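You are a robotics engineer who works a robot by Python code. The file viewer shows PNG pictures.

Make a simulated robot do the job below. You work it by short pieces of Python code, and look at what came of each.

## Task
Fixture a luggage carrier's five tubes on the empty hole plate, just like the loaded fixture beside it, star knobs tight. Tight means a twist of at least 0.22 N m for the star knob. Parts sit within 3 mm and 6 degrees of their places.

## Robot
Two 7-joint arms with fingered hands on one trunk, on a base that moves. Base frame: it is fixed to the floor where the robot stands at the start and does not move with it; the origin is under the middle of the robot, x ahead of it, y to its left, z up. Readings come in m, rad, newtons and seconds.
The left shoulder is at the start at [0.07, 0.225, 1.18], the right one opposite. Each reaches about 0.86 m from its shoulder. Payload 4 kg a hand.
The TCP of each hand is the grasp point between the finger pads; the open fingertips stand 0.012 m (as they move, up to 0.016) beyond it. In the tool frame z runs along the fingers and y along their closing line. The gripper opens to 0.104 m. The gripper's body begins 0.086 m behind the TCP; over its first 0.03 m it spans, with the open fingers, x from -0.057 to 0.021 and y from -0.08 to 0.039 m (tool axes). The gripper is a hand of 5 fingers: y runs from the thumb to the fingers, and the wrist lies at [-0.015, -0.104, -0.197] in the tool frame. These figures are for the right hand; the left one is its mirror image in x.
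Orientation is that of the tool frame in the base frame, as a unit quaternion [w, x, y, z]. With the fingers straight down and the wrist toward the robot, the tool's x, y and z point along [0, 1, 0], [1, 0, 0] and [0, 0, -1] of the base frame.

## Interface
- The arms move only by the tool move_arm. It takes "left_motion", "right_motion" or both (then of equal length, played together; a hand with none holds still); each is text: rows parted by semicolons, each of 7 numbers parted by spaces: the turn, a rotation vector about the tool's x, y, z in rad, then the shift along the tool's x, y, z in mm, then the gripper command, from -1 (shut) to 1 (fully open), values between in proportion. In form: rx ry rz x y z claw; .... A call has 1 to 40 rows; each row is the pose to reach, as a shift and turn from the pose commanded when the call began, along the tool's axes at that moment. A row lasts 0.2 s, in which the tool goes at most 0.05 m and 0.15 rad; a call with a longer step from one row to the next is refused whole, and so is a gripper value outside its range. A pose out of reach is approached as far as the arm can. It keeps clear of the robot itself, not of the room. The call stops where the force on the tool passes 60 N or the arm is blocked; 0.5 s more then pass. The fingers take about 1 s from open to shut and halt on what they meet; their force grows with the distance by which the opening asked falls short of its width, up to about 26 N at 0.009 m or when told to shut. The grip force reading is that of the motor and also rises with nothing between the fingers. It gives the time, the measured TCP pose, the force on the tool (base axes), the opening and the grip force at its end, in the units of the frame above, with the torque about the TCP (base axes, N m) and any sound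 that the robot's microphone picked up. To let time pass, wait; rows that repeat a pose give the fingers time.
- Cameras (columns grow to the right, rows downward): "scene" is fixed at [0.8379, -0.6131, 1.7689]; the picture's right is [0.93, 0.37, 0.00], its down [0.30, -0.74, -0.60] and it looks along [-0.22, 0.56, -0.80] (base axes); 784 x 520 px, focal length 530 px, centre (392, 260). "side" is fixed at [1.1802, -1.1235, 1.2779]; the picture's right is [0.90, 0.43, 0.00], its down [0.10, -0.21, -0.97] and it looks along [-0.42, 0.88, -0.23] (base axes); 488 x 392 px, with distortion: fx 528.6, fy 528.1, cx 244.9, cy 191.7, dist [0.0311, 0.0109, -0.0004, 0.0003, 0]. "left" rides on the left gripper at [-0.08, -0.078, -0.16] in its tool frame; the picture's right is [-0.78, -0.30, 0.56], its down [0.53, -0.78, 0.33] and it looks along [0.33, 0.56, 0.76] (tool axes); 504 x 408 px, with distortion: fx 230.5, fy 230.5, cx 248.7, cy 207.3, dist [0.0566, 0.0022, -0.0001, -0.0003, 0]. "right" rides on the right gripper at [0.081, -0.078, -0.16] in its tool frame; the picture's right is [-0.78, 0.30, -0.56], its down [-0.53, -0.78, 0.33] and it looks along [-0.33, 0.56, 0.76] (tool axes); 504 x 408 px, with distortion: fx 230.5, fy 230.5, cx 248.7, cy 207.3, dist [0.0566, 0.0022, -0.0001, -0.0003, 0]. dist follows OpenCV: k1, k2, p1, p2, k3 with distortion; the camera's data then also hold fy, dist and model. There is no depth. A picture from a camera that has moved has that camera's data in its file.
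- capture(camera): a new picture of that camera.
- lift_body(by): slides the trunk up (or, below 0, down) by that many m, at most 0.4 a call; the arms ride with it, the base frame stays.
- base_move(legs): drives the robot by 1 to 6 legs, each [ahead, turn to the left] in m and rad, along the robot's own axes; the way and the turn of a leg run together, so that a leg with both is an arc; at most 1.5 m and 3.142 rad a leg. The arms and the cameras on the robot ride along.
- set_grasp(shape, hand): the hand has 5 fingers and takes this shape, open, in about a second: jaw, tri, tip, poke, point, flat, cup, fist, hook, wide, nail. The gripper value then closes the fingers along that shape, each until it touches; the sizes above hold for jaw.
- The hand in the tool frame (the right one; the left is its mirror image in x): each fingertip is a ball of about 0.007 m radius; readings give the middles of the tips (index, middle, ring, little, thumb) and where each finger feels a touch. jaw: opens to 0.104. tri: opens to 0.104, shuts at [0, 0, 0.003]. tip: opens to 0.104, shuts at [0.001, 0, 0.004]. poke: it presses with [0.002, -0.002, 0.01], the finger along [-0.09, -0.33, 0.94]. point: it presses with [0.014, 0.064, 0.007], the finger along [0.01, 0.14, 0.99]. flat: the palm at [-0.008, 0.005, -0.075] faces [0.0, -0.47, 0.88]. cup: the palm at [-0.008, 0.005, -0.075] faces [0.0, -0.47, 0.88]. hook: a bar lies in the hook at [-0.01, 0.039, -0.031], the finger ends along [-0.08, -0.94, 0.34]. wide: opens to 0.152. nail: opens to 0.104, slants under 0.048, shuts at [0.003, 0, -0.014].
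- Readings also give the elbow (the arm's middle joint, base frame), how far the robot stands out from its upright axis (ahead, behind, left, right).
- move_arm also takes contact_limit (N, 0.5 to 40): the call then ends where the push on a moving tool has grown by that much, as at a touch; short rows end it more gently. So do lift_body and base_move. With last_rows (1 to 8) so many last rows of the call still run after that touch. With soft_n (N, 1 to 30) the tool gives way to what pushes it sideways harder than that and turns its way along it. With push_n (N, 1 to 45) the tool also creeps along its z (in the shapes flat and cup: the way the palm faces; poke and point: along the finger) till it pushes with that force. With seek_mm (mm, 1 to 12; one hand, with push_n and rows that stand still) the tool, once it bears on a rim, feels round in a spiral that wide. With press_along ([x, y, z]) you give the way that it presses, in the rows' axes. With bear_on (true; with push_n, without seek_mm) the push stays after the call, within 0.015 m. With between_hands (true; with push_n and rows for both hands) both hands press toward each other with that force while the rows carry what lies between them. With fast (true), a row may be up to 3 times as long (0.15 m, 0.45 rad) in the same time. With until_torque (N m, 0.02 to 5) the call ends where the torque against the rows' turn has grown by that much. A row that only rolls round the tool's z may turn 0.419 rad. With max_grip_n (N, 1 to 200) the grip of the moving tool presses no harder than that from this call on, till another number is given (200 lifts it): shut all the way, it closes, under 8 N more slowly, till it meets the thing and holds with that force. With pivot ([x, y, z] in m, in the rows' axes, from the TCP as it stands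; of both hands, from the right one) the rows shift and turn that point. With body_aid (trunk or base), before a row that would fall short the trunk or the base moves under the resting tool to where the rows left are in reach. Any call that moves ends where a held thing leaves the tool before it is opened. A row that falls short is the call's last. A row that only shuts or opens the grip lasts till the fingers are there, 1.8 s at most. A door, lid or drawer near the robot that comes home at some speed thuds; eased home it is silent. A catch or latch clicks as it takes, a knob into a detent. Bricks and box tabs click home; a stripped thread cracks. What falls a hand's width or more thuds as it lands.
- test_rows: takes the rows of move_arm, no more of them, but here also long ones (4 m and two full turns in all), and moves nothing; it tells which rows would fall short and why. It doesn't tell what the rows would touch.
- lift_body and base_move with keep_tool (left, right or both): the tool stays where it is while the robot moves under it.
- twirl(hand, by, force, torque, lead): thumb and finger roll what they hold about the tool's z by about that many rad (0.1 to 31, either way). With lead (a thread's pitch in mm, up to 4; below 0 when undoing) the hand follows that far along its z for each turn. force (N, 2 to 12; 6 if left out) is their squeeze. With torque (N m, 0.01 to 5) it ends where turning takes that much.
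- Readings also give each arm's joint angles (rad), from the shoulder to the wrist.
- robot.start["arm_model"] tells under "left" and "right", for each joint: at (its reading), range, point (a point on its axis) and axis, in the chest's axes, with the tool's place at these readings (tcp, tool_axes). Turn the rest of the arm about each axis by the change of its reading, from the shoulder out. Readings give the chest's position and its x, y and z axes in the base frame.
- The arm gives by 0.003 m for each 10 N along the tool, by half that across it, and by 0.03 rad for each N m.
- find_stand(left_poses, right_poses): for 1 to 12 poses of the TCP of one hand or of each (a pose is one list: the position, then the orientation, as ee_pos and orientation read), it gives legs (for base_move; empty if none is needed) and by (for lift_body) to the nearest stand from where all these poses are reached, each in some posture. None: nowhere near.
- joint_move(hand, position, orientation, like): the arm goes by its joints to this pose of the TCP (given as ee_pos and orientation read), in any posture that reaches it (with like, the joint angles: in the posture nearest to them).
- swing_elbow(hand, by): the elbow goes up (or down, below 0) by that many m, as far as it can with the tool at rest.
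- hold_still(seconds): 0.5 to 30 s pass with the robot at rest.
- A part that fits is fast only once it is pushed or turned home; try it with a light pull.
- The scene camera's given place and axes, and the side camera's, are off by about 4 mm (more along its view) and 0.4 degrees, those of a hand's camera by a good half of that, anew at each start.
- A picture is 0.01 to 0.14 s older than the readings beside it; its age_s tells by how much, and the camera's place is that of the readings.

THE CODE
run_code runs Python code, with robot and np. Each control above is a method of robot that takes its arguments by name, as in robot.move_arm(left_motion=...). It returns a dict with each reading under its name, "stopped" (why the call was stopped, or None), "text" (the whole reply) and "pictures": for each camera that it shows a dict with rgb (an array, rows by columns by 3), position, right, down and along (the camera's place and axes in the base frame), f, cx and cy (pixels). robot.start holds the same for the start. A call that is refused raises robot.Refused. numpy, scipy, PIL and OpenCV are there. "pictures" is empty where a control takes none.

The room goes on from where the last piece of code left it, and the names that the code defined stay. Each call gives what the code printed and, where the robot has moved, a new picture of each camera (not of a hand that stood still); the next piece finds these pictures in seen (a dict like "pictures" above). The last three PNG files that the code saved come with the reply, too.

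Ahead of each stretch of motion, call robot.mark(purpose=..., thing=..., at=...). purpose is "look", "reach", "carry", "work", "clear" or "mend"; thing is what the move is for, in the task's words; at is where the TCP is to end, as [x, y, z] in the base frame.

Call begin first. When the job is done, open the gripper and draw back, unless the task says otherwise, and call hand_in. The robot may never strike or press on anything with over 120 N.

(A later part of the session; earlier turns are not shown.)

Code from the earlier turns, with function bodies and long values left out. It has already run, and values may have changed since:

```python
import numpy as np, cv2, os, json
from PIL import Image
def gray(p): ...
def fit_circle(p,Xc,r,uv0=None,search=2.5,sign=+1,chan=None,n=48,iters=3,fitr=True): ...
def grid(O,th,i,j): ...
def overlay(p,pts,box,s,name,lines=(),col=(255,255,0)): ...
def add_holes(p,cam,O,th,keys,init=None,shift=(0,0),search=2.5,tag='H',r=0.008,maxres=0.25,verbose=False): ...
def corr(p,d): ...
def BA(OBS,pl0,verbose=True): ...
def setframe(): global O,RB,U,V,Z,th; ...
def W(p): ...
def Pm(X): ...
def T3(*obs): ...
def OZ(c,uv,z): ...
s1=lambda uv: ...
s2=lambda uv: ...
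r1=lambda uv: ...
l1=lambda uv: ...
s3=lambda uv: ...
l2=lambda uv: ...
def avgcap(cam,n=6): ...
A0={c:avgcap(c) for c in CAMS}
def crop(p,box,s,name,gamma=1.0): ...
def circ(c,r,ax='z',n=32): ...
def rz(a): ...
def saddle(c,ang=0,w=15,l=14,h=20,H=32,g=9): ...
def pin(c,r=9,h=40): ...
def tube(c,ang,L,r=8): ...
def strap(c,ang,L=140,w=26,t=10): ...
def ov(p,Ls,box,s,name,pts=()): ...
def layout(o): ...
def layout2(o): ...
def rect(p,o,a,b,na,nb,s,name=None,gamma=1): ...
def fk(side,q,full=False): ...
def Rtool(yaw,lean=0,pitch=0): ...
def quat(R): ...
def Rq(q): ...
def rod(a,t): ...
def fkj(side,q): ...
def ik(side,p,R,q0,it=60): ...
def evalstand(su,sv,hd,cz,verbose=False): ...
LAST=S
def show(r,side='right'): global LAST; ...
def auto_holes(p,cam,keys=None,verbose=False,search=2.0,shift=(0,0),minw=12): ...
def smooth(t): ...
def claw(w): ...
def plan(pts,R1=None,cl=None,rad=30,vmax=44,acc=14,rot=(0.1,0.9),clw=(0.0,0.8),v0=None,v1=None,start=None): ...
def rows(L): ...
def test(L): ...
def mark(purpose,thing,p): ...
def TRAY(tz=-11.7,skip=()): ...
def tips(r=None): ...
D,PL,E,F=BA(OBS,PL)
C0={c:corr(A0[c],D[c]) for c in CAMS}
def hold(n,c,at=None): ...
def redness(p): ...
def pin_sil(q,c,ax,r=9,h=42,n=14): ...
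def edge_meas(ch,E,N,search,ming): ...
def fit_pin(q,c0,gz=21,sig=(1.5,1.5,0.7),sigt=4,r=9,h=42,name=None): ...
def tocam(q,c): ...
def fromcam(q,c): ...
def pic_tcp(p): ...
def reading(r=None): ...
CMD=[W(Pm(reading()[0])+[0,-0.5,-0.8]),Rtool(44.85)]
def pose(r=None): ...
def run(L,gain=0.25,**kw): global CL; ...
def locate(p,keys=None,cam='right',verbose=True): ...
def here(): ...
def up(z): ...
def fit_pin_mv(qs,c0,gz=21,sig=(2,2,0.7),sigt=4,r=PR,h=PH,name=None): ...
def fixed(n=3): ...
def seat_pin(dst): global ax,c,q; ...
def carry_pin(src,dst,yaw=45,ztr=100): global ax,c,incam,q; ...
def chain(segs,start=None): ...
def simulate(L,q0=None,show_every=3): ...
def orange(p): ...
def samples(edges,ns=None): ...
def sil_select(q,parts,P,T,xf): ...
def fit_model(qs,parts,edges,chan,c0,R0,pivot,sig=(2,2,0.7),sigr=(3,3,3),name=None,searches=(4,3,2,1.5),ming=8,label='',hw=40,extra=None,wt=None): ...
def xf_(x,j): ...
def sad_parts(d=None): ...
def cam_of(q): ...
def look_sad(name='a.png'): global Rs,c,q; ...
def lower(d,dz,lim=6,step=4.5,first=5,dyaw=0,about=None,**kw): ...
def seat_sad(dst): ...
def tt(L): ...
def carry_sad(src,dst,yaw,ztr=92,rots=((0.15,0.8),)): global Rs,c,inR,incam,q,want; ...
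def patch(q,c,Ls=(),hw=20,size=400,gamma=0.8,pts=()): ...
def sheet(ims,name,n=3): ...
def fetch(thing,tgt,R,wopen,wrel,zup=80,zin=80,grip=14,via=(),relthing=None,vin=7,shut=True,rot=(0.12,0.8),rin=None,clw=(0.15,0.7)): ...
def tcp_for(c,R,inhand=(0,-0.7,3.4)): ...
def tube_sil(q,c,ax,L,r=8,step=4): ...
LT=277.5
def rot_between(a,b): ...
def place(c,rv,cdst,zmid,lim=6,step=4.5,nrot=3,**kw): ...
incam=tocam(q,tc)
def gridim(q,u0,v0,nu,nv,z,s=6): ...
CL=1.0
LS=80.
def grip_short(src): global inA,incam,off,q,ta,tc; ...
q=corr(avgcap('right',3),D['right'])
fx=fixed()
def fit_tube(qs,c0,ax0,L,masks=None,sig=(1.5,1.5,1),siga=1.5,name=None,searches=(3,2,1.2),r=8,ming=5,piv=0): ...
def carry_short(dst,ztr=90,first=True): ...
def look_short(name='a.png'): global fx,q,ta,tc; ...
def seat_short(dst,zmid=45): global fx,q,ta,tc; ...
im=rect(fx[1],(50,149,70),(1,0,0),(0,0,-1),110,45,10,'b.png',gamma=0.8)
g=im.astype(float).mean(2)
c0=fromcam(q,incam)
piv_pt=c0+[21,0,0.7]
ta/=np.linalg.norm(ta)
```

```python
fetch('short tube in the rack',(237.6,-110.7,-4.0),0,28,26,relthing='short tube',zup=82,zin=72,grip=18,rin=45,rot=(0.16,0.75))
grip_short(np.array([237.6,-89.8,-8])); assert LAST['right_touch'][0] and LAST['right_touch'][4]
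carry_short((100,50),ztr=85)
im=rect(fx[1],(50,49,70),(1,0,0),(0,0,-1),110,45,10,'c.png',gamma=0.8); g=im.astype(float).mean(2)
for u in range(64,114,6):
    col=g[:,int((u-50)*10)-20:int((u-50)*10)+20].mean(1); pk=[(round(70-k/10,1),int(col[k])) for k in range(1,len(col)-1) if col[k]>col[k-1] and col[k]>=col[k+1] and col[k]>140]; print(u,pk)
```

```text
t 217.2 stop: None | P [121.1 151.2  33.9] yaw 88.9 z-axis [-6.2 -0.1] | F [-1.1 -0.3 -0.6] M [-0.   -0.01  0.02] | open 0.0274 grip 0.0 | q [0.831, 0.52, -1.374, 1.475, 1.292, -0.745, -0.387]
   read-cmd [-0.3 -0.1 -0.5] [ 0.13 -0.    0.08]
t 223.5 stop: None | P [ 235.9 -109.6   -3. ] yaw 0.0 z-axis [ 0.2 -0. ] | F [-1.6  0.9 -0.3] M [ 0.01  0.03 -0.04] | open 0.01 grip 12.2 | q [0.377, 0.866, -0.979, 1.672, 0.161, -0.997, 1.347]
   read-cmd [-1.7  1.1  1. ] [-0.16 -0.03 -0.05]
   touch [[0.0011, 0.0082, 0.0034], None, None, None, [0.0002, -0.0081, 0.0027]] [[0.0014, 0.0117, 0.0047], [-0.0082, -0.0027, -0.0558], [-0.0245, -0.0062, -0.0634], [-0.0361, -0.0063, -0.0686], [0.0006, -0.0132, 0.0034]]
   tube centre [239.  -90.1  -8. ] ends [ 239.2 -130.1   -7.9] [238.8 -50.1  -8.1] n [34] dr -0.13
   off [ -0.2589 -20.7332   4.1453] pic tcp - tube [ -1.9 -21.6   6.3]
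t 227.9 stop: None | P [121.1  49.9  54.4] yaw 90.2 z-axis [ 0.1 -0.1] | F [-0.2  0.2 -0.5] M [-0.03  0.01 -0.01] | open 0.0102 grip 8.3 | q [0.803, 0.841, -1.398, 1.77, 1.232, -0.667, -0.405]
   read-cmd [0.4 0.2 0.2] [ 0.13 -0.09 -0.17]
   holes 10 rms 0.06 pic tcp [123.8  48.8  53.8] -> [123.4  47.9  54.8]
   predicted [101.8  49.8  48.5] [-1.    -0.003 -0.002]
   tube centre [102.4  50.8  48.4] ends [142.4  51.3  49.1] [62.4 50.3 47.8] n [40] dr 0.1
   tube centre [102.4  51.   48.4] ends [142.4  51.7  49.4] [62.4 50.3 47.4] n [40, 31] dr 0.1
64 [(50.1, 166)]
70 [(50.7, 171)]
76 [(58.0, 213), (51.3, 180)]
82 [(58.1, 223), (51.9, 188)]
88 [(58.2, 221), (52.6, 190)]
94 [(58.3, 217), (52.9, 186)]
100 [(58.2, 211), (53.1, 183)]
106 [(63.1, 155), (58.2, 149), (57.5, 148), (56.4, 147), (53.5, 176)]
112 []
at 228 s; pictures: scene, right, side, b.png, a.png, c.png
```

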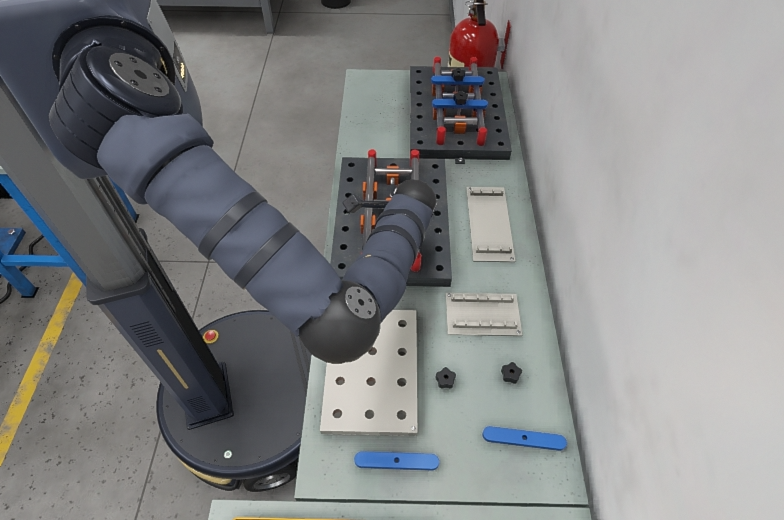

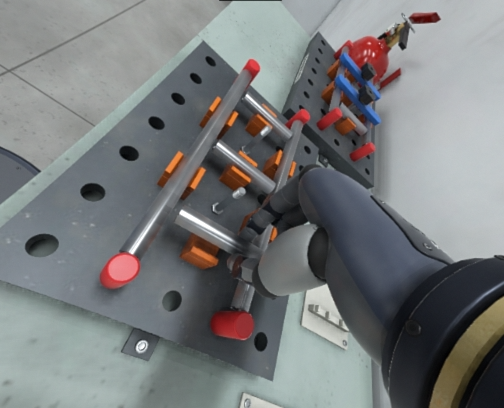

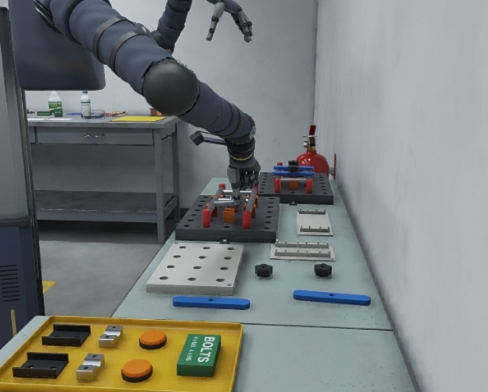

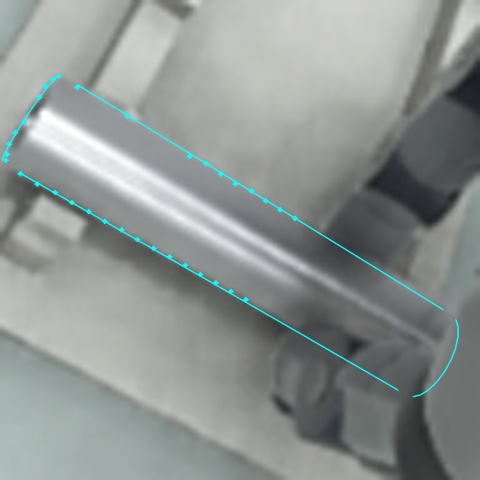

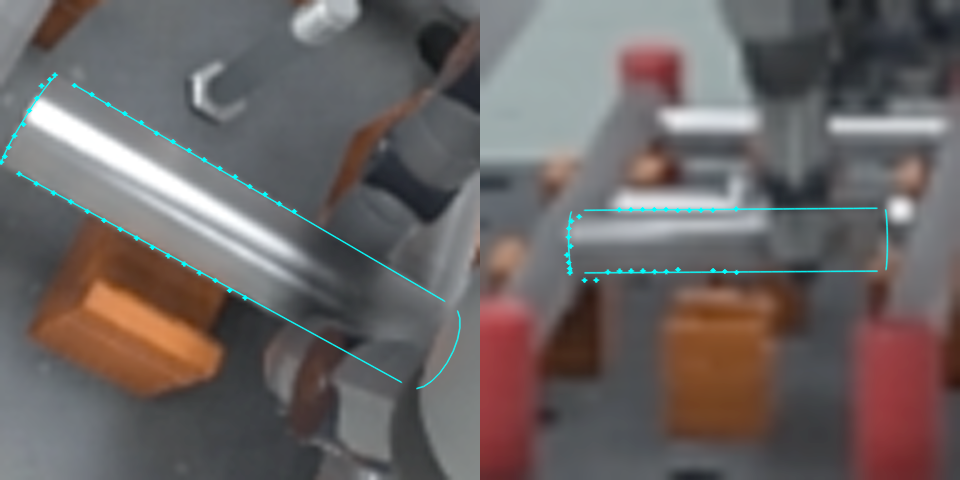

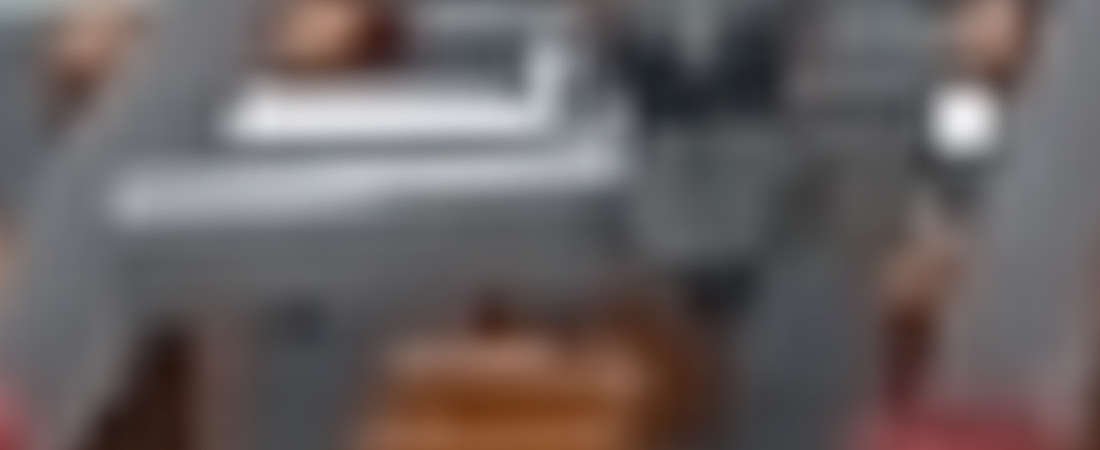

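```python
c0=fromcam(q,incam); piv_pt=c0+[21,0.5,1.3]; dr=4.6
a0=np.array([-np.cos(np.radians(dr)),0,-np.sin(np.radians(dr))])
tc,ta=fit_tube([q],piv_pt+21*a0,a0,LS,[lambda s:s>-8],siga=np.array([3,0.1]),sig=(.9,.9,.2),piv=-21,searches=(4,3,2,1.2))
seat_short((100.5,50),zmid=44)
def blue(p):
    a=p['rgb'].astype(float); return a[...,2]-a[...,0]
def strap_parts(L=140,w=26,t=10,n=9):
    a=np.linspace(-np.pi/2,np.pi/2,n); e=L/2-w/2
    o=np.r_[np.c_[e+w/2*np.cos(a),w/2*np.sin(a)],np.c_[-e-w/2*np.cos(a),-w/2*np.sin(a)]]; m=len(o)
    Vx=np.r_[np.c_[o,np.zeros(m)],np.c_[o,np.full(m,-t)]]
    return [Vx],[(Vx[k+i],Vx[k+(i+1)%m]) for k in(0,m) for i in range(m)]+[(Vx[i],Vx[i+m]) for i in range(m)]
for L_,w_,t_ in[(140,26,10),(140,25,10),(140,24,10),(140,25,9)]:
    BP,BE=strap_parts(L_,w_,t_); print(L_,w_,t_)
    for c_,a_ in[((117.4,-378.7,-19.6),-1),((333.5,-336.5,-19.6),-5)]:
        fit_model([C0['scene'],C0['side']],BP,BE,blue,c_,rz(a_),(0,0,0),sig=(2,2,1),sigr=(.2,.2,3),searches=(1.5,1.5,1),name='a.png' if a_==-1 else 'c.png',hw=110)
```

```text
tube centre [102.2  51.1  48.1] ends [142.   50.8  51.3] [62.3 51.4 44.9] n [39] dr 0.14
t 229.7 stop: None | P [120.2  49.4  32.1] yaw 90.3 z-axis [-4.4 -0.3] | F [-0.3 -0.5  0.4] M [-0.01 -0.04  0.05] | open 0.0102 grip 7.9 | q [0.785, 0.801, -1.396, 1.66, 1.386, -0.668, -0.538]
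   read-cmd [ 0.4  0.6 -0.1] [0.22 0.24 0.17]
   holes 11 rms 0.05 pic tcp [121.9  48.5  32.8] -> [122.9  47.6  33.1]
   predicted [100.9  49.5  28.4]
   tube centre [101.5  50.6  28.2] ends [141.5  50.6  28.1] [61.5 50.6 28.4] n [26] dr 0.13
140 26 10
   fit  [ 117.7 -379.4  -18.7] tilt [0.1 0.1] yaw -0.7 n [95, 142] bias [-0.12 -0.56]
   fit  [ 333.2 -337.4  -19.2] tilt [0.  0.1] yaw -5.8 n [87, 139] bias [-0.26 -0.59]
140 25 10
   fit  [ 117.  -377.8  -19.5] tilt [ 0. -0.] yaw -0.7 n [155, 148] bias [-0.64 -0.46]
   fit  [ 333.3 -335.6  -20. ] tilt [-0.1  0. ] yaw -6.0 n [93, 142] bias [-0.76 -0.49]
140 24 10
   fit  [ 117.4 -377.8  -19.5] tilt [-0. -0.] yaw -0.7 n [160, 146] bias [-0.34 -0.34]
   fit  [ 333.5 -335.6  -20.1] tilt [-0.  0.] yaw -5.9 n [152, 141] bias [-0.58 -0.39]
140 25 9
   fit  [ 117.2 -377.8  -20. ] tilt [-0.  -0.1] yaw -0.7 n [160, 148] bias [-0.54 -0.22]
   fit  [ 333.3 -335.6  -20.6] tilt [-0. -0.] yaw -5.9 n [142, 143] bias [-0.74 -0.25]
at 230 s; pictures: scene, right, side, b.png, a.png, c.png
```

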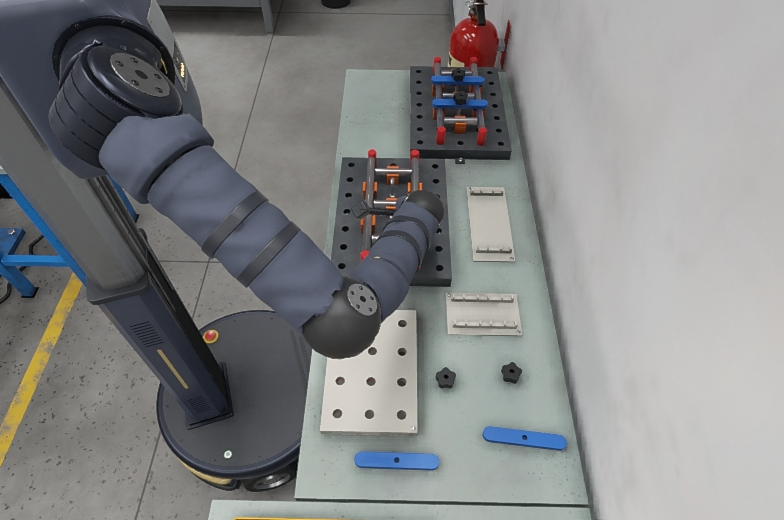

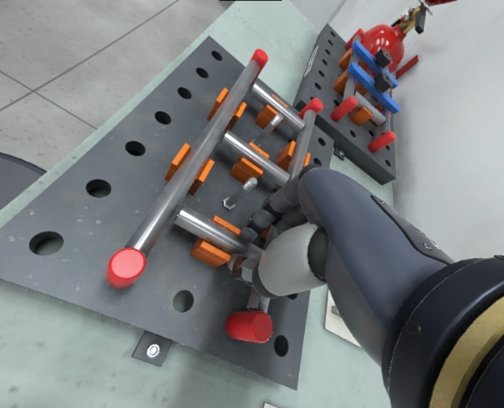

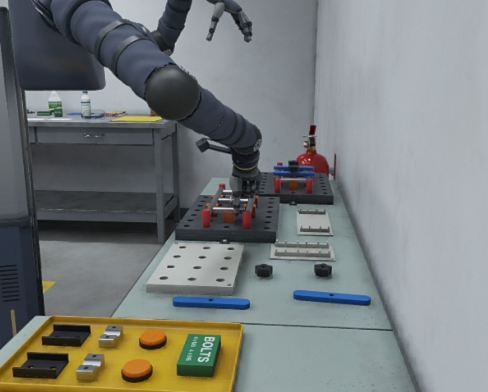

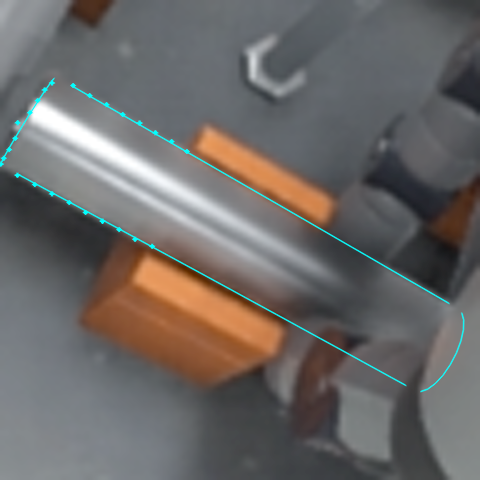

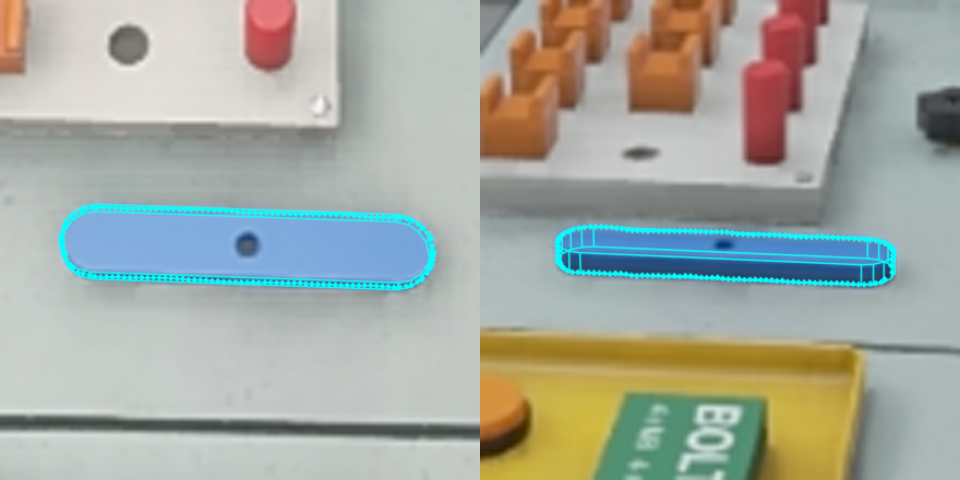

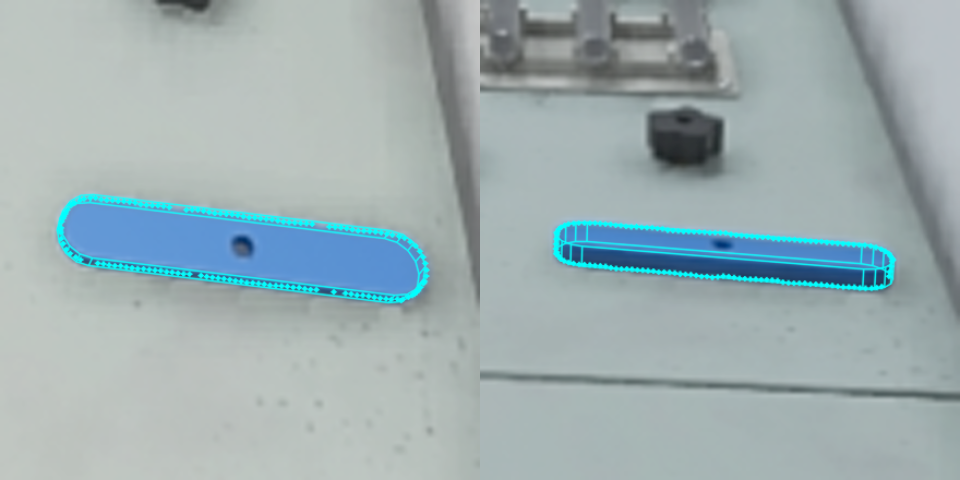

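```python
BP,BE=strap_parts(140,24,10)
L=plan([up(150),(117.4,-378.2,205)],Rtool(89.3),rad=85,v0=9,rot=(0.2,0.8)); print(tt(L))
Rc=np.array(LAST['chest axes']).T; ch=np.array(LAST['chest position'])
for dz in(-0.14,-0.17,-0.2):
    for p_,y_ in[((117.4,-378.2,-19),89.3),((333.5,-336,-19),84.1),((333.5,-336,60),84.1),((100,200,47),90),((100,100,47),90),((100,200,60),45),((323,-220,-15),45),((204,-233,-15),45)]:
        qq,e,m,P=ik('right',Rc.T@(W(p_)-ch-[0,0,dz]),Rc.T@Rtool(y_),LAST['right_joint angles'],60); print(dz,p_,qq.round(2),round(e,4),m.min().round(2))
```

```text
every row is in reach
-0.14 (117.4, -378.2, -19) [ 1.11  1.71 -1.82  1.54  2.5  -0.95 -1.96] 0.0 0.36
-0.14 (333.5, -336, -19) [ 0.9   1.   -0.92  0.57  1.98 -1.41 -1.78] 0.0 0.54
-0.14 (333.5, -336, 60) [ 1.02  1.15 -1.02  0.79  2.04 -1.44 -1.61] 0.0 0.56
-0.14 (100, 200, 47) [ 1.11  0.5  -1.4   1.81  1.14 -0.96  0.05] 0.0 0.71
-0.14 (100, 100, 47) [ 1.03  0.8  -1.34  2.02  1.2  -0.93 -0.06] 0.0 0.49
-0.14 (100, 200, 60) [ 1.17  0.42 -1.51  1.97  0.61 -1.33  1.16] 0.0 0.54
-0.14 (323, -220, -15) [ 0.76  1.24 -1.11  1.44  1.64 -0.63 -0.45] 0.0 1.07
-0.14 (204, -233, -15) [ 0.6   1.55 -1.22  1.88  1.42 -0.35 -0.12] 0.0 0.63
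-0.17 (117.4, -378.2, -19) [ 1.2   1.77 -1.81  1.59  2.42 -1.02 -1.87] 0.0 0.44
-0.17 (333.5, -336, -19) [ 0.93  1.06 -0.96  0.68  2.01 -1.41 -1.7 ] 0.0 0.6
-0.17 (333.5, -336, 60) [ 1.09  1.18 -1.07  0.84  2.05 -1.47 -1.56] 0.0 0.54
-0.17 (100, 200, 47) [ 1.18  0.51 -1.4   1.84  1.19 -0.99  0.08] 0.0 0.68
-0.17 (100, 100, 47) [ 1.1   0.82 -1.34  2.06  1.26 -0.97 -0.03] 0.0 0.45
-0.17 (100, 200, 60) [ 1.3   0.42 -1.56  2.    0.7  -1.33  1.21] 0.0 0.51
-0.17 (323, -220, -15) [ 0.81  1.28 -1.1   1.49  1.64 -0.68 -0.4 ] 0.0 1.02
-0.17 (204, -233, -15) [ 0.66  1.6  -1.2   1.93  1.47 -0.41 -0.13] 0.0 0.58
-0.2 (117.4, -378.2, -19) [ 1.25  1.82 -1.76  1.63  2.36 -1.09 -1.79] 0.0 0.5
-0.2 (333.5, -336, -19) [ 0.98  1.12 -0.99  0.76  2.03 -1.43 -1.64] 0.0 0.58
-0.2 (333.5, -336, 60) [ 1.18  1.21 -1.12  0.87  2.06 -1.5  -1.52] 0.0 0.51
-0.2 (100, 200, 47) [ 1.26  0.51 -1.4   1.86  1.25 -1.01  0.1 ] 0.0 0.65
-0.2 (100, 100, 47) [ 1.18  0.82 -1.33  2.08  1.32 -1.01 -0.01] 0.0 0.43
-0.2 (100, 200, 60) [ 1.42  0.42 -1.59  2.03  0.8  -1.32  1.25] 0.0 0.49
-0.2 (323, -220, -15) [ 0.86  1.32 -1.1   1.53  1.63 -0.73 -0.37] 0.0 0.98
-0.2 (204, -233, -15) [ 0.72  1.65 -1.19  1.98  1.53 -0.47 -0.14] 0.0 0.54
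at 230 s; pictures: scene, side
```

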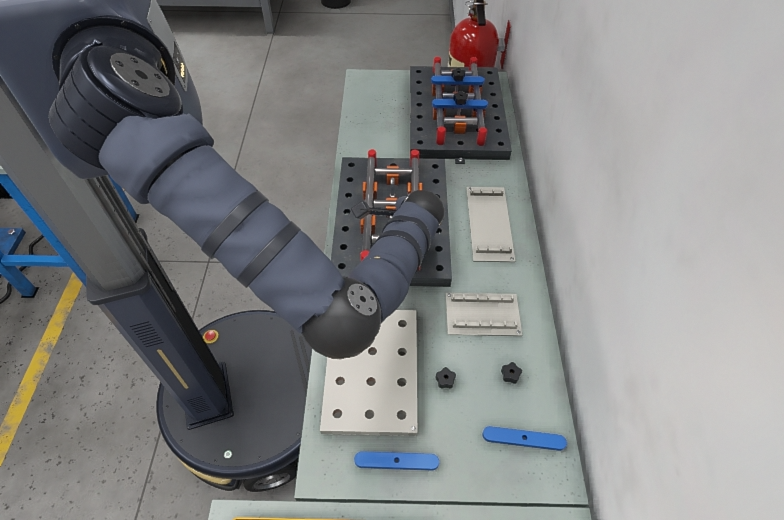

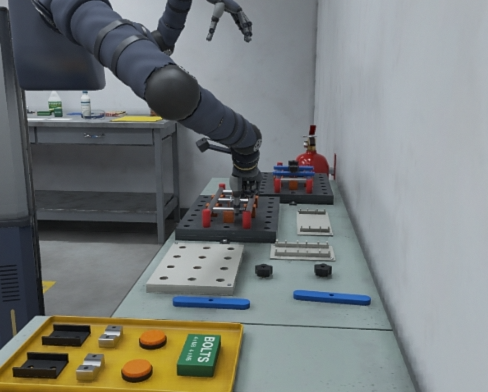

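```python
mark('clear','short tube',up(90))
run(hold(1,claw(26)),gain=0)
mark('reach','blue strap on the bench',(118,-378,-19))
run(plan([up(130),(118,-378,185)],Rtool(89.3),claw(38),rad=65,v0=9,rot=(0.2,0.8),clw=(0.2,0.8)))
p_before=reading()[0]
r=show(robot.lift_body(by=-0.165)); CMD[0]=0.5*(CMD[0]+[0,0,-0.165])+0.5*reading()[0]; print(r['chest position'],Pm(r['left_ee_pos']))
q=locate(avgcap('right',3)); fx=fixed()
sc_,sR=fit_model([q],BP,BE,blue,(117.4,-378.2,-19.7),rz(-0.7),(0,0,0),sig=(3,3,.2),sigr=(.2,.2,2),name='a.png',hw=75)
ov(fx[0],layout((0,0,0))[:0]+sum([tube((u,150,28),0,LT) for u in(50,150)],[])+sum([tube((100,v,28),90,80) for v in(50,150,250)],[]),(345,140,445,280),8,'b.png')
```

```text
t 231.2 stop: None | P [120.2  49.4  32.4] yaw 90.2 z-axis [-4.4 -0.1] | F [-0.1  0.6  0.5] M [-0.02 -0.03  0.  ] | open 0.0245 grip 0.0 | q [0.785, 0.801, -1.396, 1.662, 1.386, -0.668, -0.536]
   read-cmd [0.4 0.4 0.2] [0.03 0.27 0.23]
t 234.9 stop: None | P [ 119.5 -378.2  183.7] yaw 89.2 z-axis [-0.2  0.2] | F [-0.  -0.1  0.6] M [ 0.03 -0.03  0.03] | open 0.0346 grip 0.1 | q [0.796, 1.819, -1.419, 1.628, 2.513, -1.03, -1.88]
   read-cmd [ 1.5 -0.2 -1.3] [-0.15  0.21  0.06]
t 237.6 stop: None | P [ 118.5 -378.7   19.7] yaw 89.2 z-axis [-0.2  0. ] | F [-0.2  0.7 -0.3] M [ 0.   -0.02 -0.02] | open 0.0346 grip 0.0 | q [0.819, 1.815, -1.436, 1.625, 2.505, -1.033, -1.874]
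[0.1872, -0.1511, 1.2364] [ 61.9766 373.7094 305.5689]
   holes 8 rms 0.05 pic tcp [ 122.4 -379.5   20.5] -> [ 121.3 -380.1   19.6]
   fit  [ 117.4 -378.2  -19.7] tilt [0. 0.] yaw -0.7 n [0] bias [0.]
at 238 s; pictures: scene, right, left, side, a.png, b.png
```

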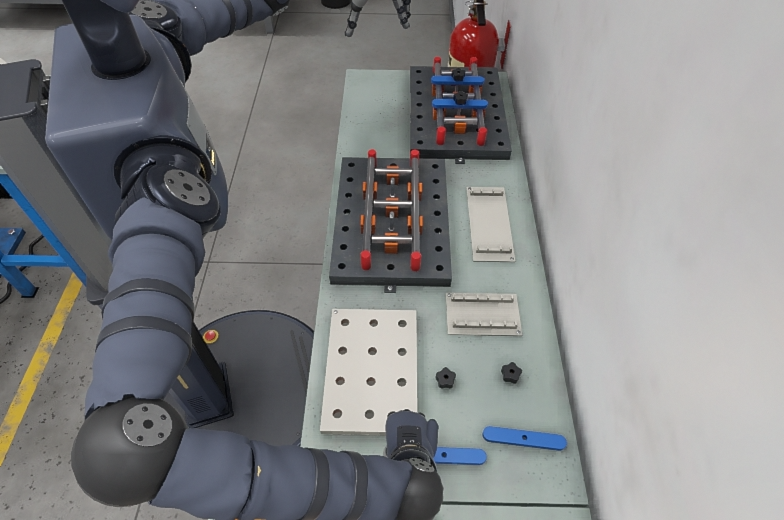

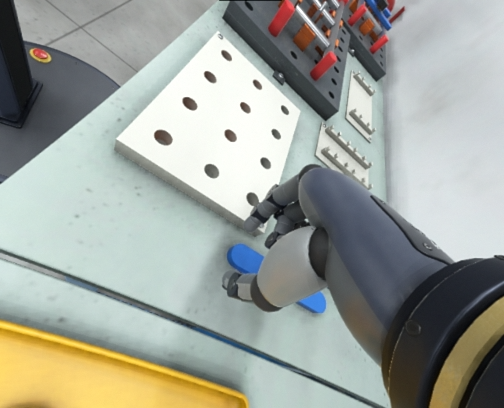

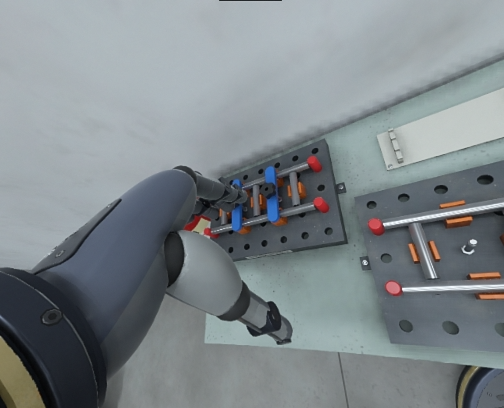

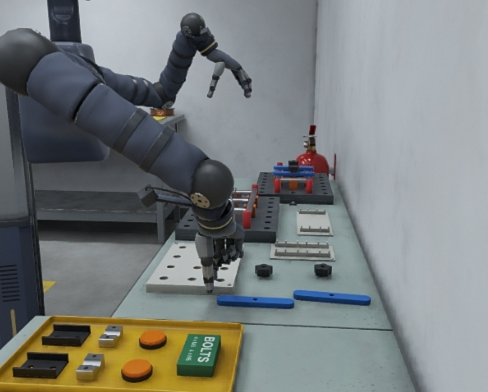

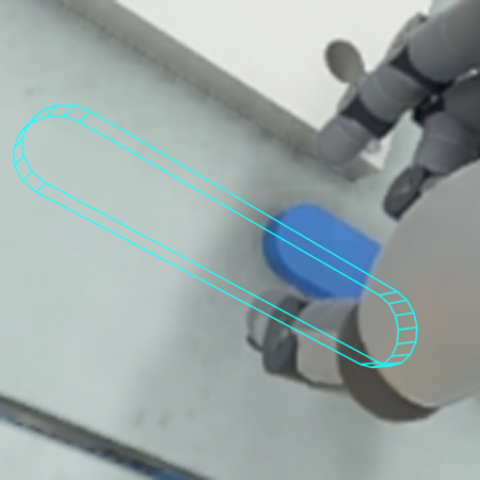

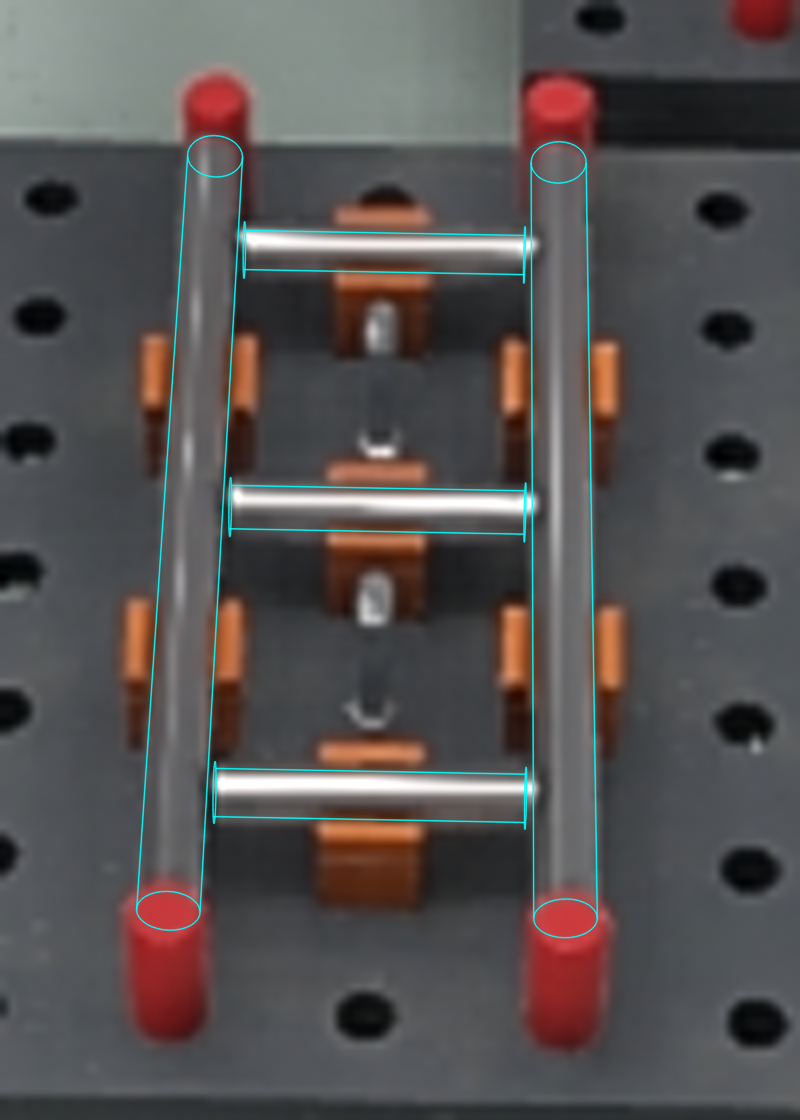

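```python
fx=fixed(); 
def blobs(q,chan,thr,z,amin=60):
    m=(chan(q)>thr).astype(np.uint8); n,lab,st,ce=cv2.connectedComponentsWithStats(m)
    return [(OZ(q,ce[i],z)[0],int(st[i,4])) for i in range(1,n) if st[i,4]>amin]
print(blobs(fx[1],blue,60,-24))
sc_,sR=fit_model([fx[1]],BP,BE,blue,(197,-378.2,-19.7),rz(-0.7),(0,0,0),sig=(8,8,.1),sigr=(.2,.2,5),searches=(1.5,)*6,name='c.png',hw=110)
d=np.abs(fx[0]['rgb'].astype(int)-A0['scene']['rgb'].astype(int)).max(2).astype(np.uint8); crop(np.dstack([d]*3),(380,40,620,520),2,'b.png')
rect(fx[0],(30,-190,-19.7),(1,0,0),(0,-1,0),400,220,3,'a.png')
```

```text
[(array([218.6, 866.1, -24. ]), 108), (array([ 334.1, -334.2,  -24. ]), 636), (array([ 198.5, -364.7,  -24. ]), 629)]
   fit  [ 195.2 -367.5  -19.7] tilt [ 0. -0.] yaw -1.0 n [147] bias [-0.37]
at 238 s; pictures: c.png, b.png, a.png
```

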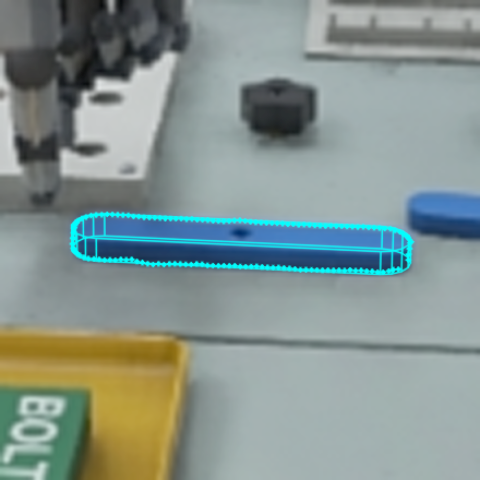

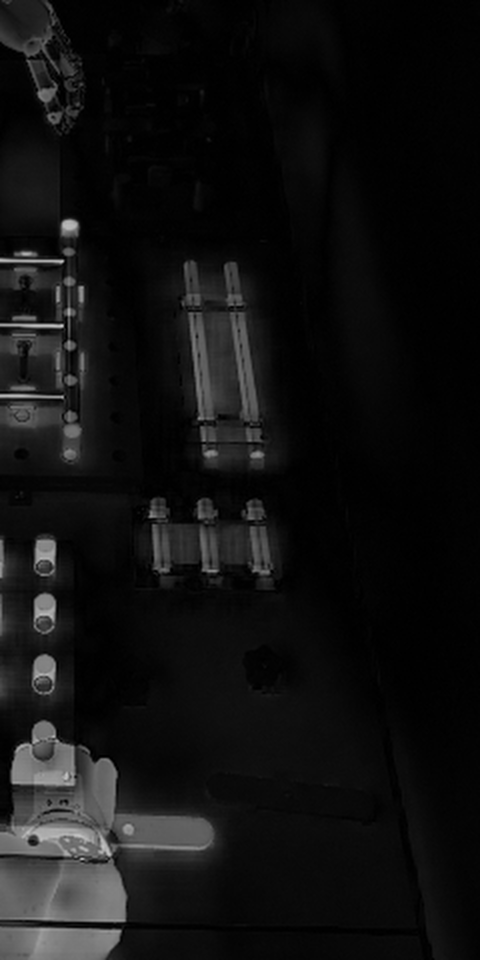

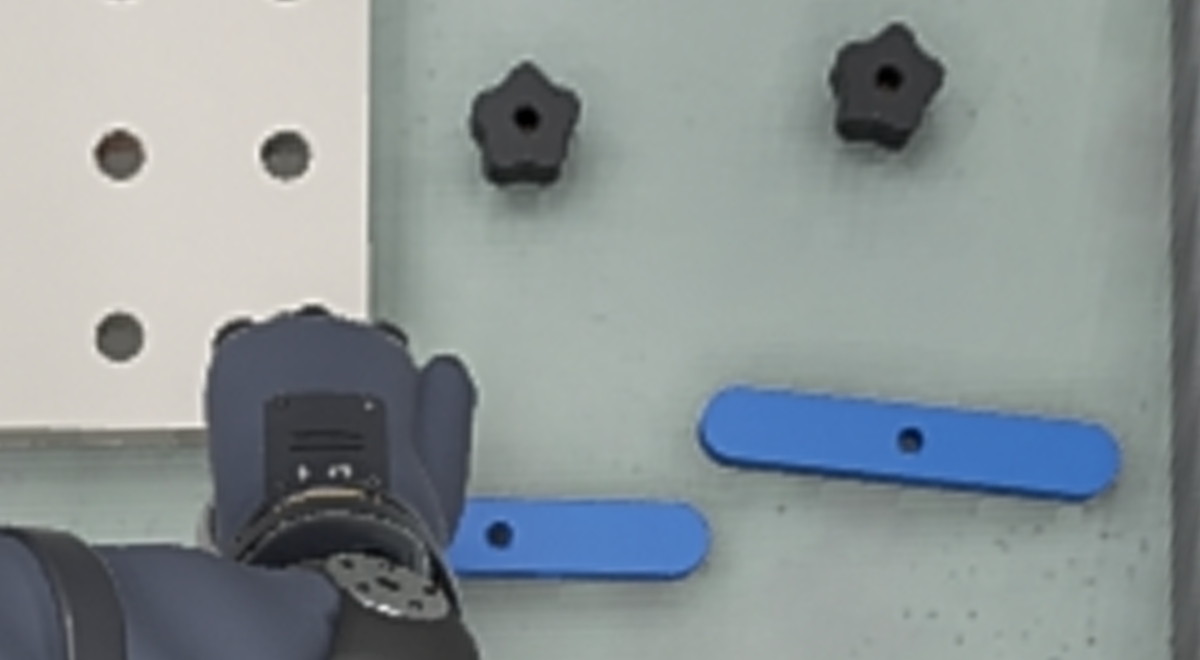

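```python
mark('reach','blue strap on the bench',(197.3,-368,-19))
run(plan([(197.2,-368.0,20),(197.2,-368.0,-3)],Rtool(89.2),rad=22,v1=7))
q=corr(avgcap('right',3),D['right']); fx=fixed()
sc_,sR=fit_model([q],BP,BE,blue,(196.6,-368.2,-19.7),rz(-0.8),(0,0,0),sig=(3,3,.2),sigr=(.2,.2,2),name='a.png',hw=75)
print(pic_tcp(q)-sc_, LAST['right_fingertips'])
sheet([patch(q,sc_,[np.array(e)@sR.T+sc_ for e in BE]+[circ(sc_,4.5)],45,600,pts=[tips()[0],tips()[4]]),patch(fx[1],(196,-368,-15),[circ((196.6,-368.2,-19.7),4.5)],25,600)],'b.png',2)
```

```text
t 239.7 stop: None | P [ 198.2 -368.5   -4.3] yaw 89.2 z-axis [0.2 0.2] | F [-0.2  0.2 -0.2] M [-0.03 -0.01  0.01] | open 0.0346 grip 0.1 | q [0.829, 1.564, -1.328, 1.337, 2.417, -1.133, -1.81]
   read-cmd [ 1.  -0.5 -1.3] [-0.21 -0.15 -0.04]
   fit  [ 197.1 -366.8  -19.7] tilt [-0.  0.] yaw -1.0 n [69] bias [-0.27]
[ 3.7266 -1.7086 16.6704] [[-0.0003, 0.0259, 0.0038], [-0.0085, -0.004, -0.0482], [-0.0254, -0.007, -0.0555], [-0.0369, -0.0081, -0.0622], [0.0002, -0.0257, 0.003]]
at 240 s; pictures: scene, right, side, a.png, b.png
```

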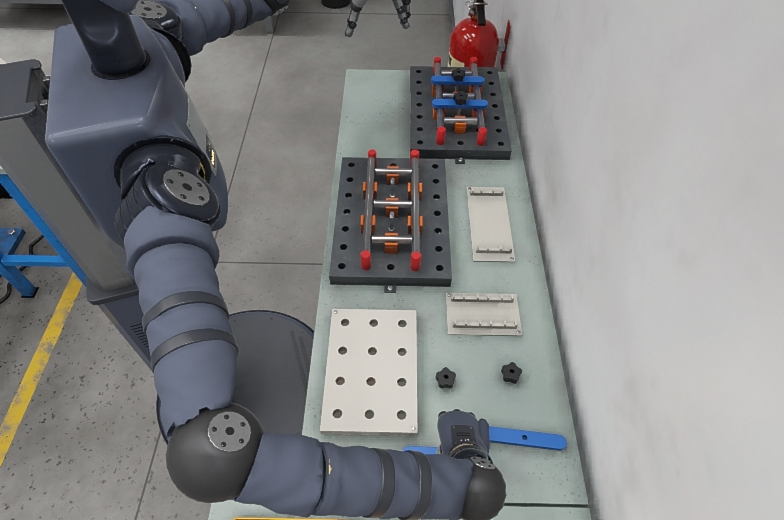

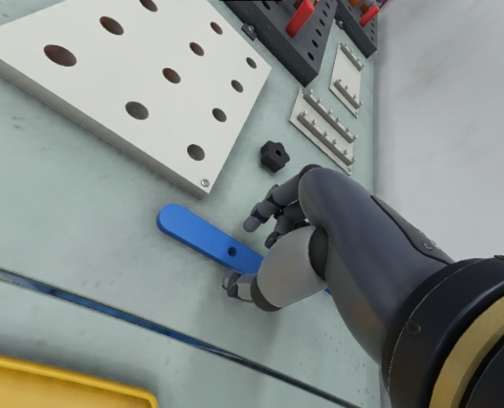

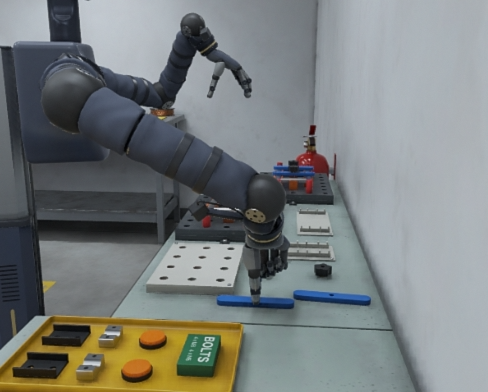

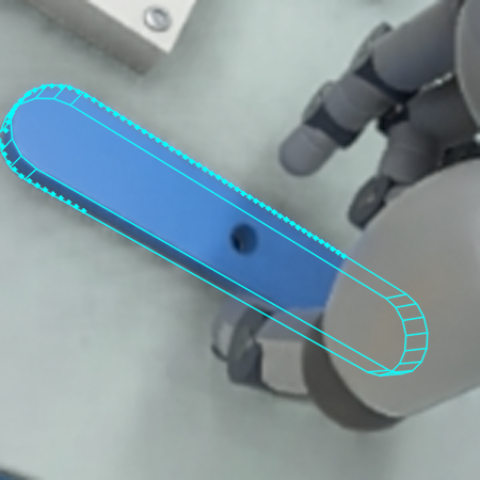

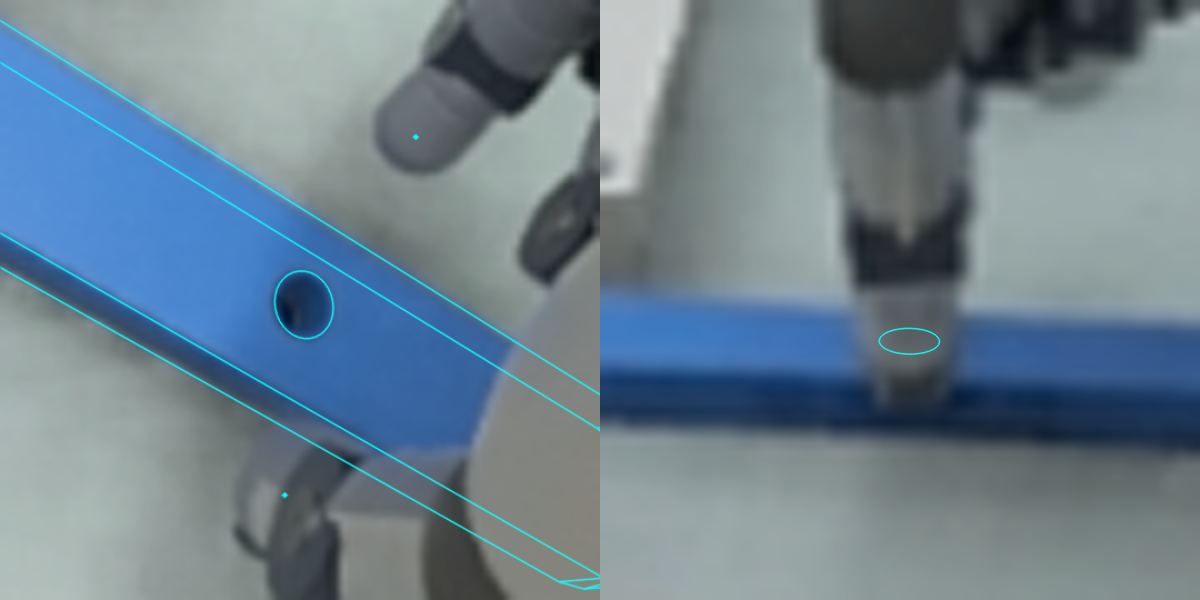

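```python
r=lower((-1.5,0.6),17.5,lim=2.5,step=3,first=6); print(r['right_touch'])
```

```text
t 241.5 stop: stopped in row 6 (right hand): the force on the tool changed by as much as was asked; the commanded pose now lies on the row's line, as far along as the tool got | P [ 195.9 -368.2  -16.3] yaw 89.2 z-axis [0.2 0.2] | F [-0.   0.5 -0.2] M [-0.01  0.    0.03] | open 0.0361 grip 0.0 | q [0.808, 1.55, -1.34, 1.325, 2.433, -1.108, -1.836]
Traceback (most recent call last):
  File "code71", line 2, in <module>
    r=lower((-1.5,0.6),17.5,lim=2.5,step=3,first=6); print(r['right_touch'])
                                                           ~^^^^^^^^^^^^^^^
KeyError: 'right_touch'
at 241 s; pictures: scene, right, side
```

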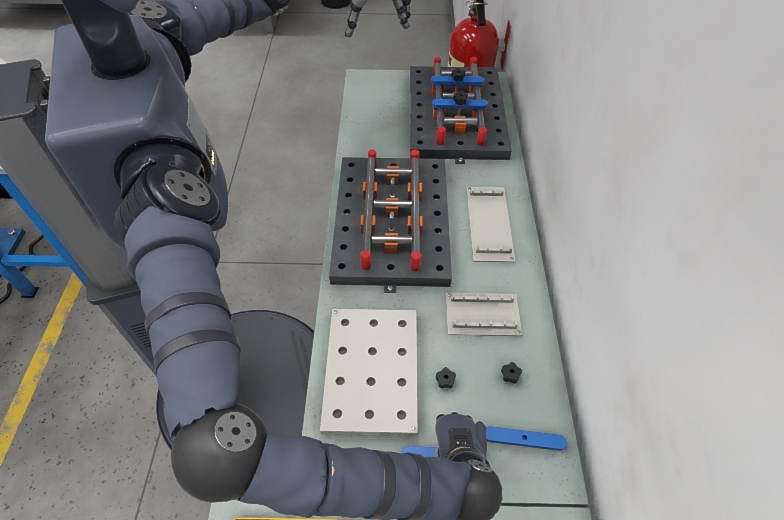

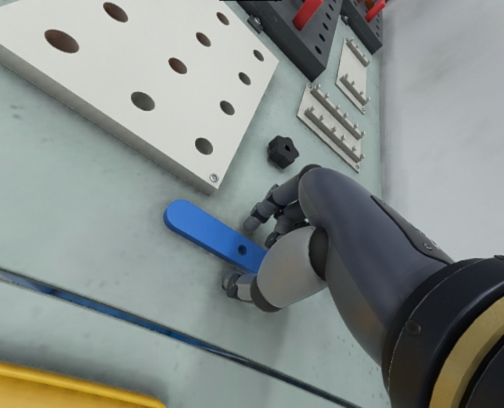

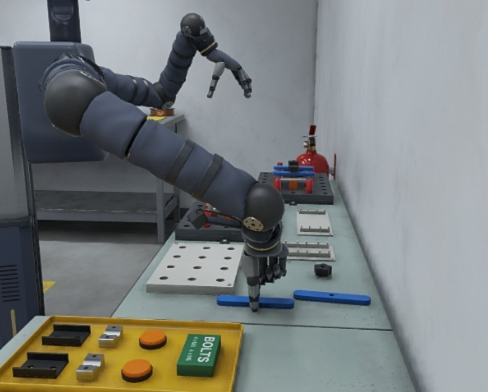

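```python
print(LAST['text'][:400]); print(LAST['right_fingertips'])
q=corr(avgcap('right',3),D['right']); fx=fixed(6)
sc_,sR=fit_model([q],BP,BE,blue,(196.6,-368.2,-19.7),rz(-0.8),(0,0,0),sig=(3,3,.2),sigr=(.2,.2,2))
print(pic_tcp(q)-sc_,pic_tcp(q))
im=rect(fx[1],(166,-394,20),(1,0,0),(0,0,-1),60,60,12,gamma=0.7).copy()
for k in range(0,61,10): cv2.line(im,(0,k*12),(200,k*12),(255,255,0),1); cv2.putText(im,str(20-k),(2,k*12-2),0,.5,(255,255,0))
Image.fromarray(im).save('a.png')
crop(q,(205,190,305,310),8,'b.png',0.7)
```

```text
clock: 241.5
left_ee_pos: [0.4331, 0.3258, 1.1932]
left_orientation: [0.0, 0.42, 0.908, -0.001]
left_force: [0.3, -0.4, -0.3]
left_moment: [0.04, 0.02, -0.01]
left_opening: 0.1037
left_grasp_force: 0.0
left_shape: jaw
left_fingertips: [[-0.0057, 0.0575, 0.0028], [0.0106, 0.0592, 0.0038], [0.0275, 0.0599, 0.0006], [0.0431, 0.0561, -0.0179], [0.0, -0.0593, 0.0025]]
left_joint angles: [1.29, 0.733, -
[[-0.0003, 0.0259, 0.0038], [-0.0085, -0.004, -0.0482], [-0.0254, -0.007, -0.0555], [-0.0369, -0.0081, -0.0622], [0.0003, -0.0267, 0.0029]]
   fit  [ 197.2 -366.2  -19.7] tilt [-0.1  0. ] yaw -1.0 n [67] bias [-0.16]
[ 1.3934 -1.7974  3.9927] [ 198.5731 -367.9838  -15.7131]
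at 241 s; pictures: a.png, b.png
```

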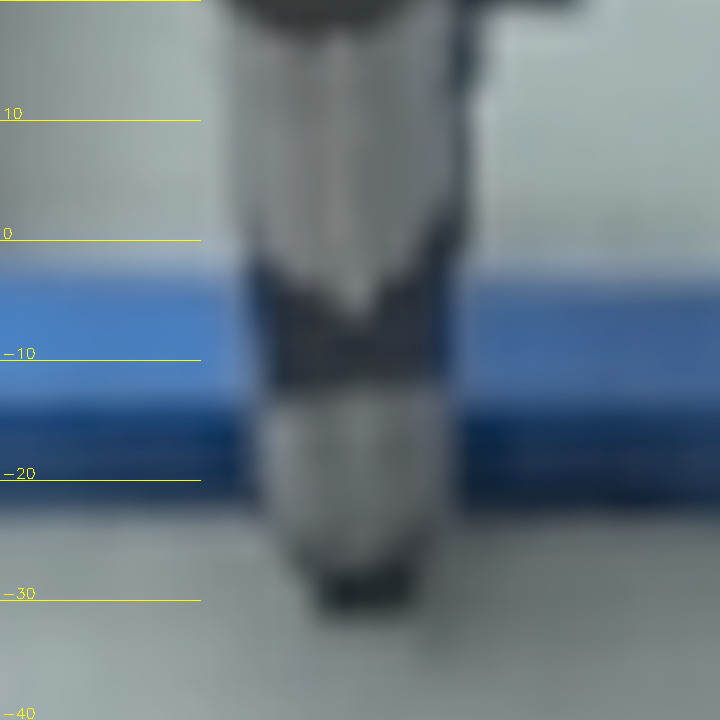

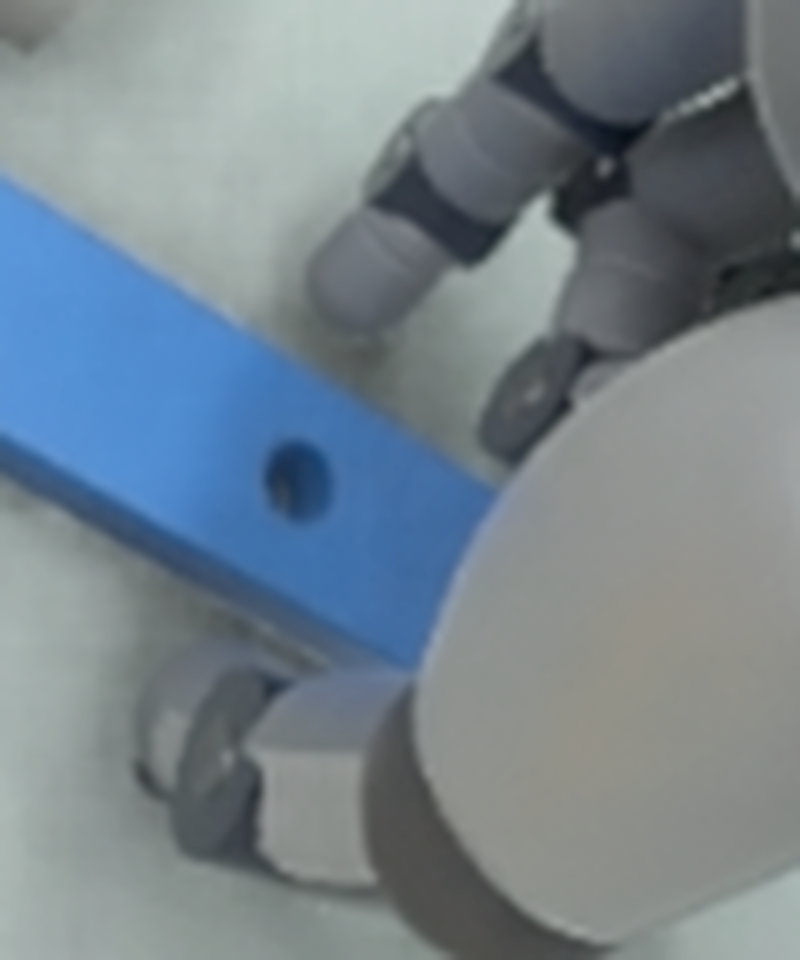

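```python
r=run(hold(3,CL)+hold(4,-1),push_n=3,max_grip_n=18); print(r.get('right_touch'),r['right_fingertips'])
q=corr(avgcap('right',3),D['right']); fx=fixed(4)
sc_,sR=fit_model([q],BP,BE,blue,(197,-366.5,-19.7),rz(-0.8),(0,0,0),sig=(3,3,.2),sigr=(.2,.2,2),name='a.png',hw=75)
print(pic_tcp(q)-sc_,pic_tcp(q))
crop(q,(205,190,305,310),8,'b.png',0.7)
```

```text
t 243.6 stop: None | P [ 194.3 -367.4  -16.7] yaw 89.4 z-axis [0.  0.2] | F [-0.7 -0.5  0.9] M [0.06 0.05 0.04] | open 0.0149 grip 18.3 | q [0.806, 1.548, -1.34, 1.325, 2.435, -1.108, -1.836]
[[0.0061, 0.0114, 0.0045], None, None, None, [-0.0072, -0.0091, 0.001]] [[0.0076, 0.0153, 0.0051], [-0.0082, -0.0036, -0.052], [-0.0243, -0.0073, -0.0603], [-0.0361, -0.0074, -0.0665], [-0.0098, -0.0131, 0.0005]]
   fit  [ 197.  -369.3  -19.7] tilt [-0.  0.] yaw -0.4 n [2] bias [-0.01]
[0.9827 1.7068 3.9742] [ 197.9759 -367.6302  -15.7293]
at 244 s; pictures: scene, right, side, a.png, b.png
```

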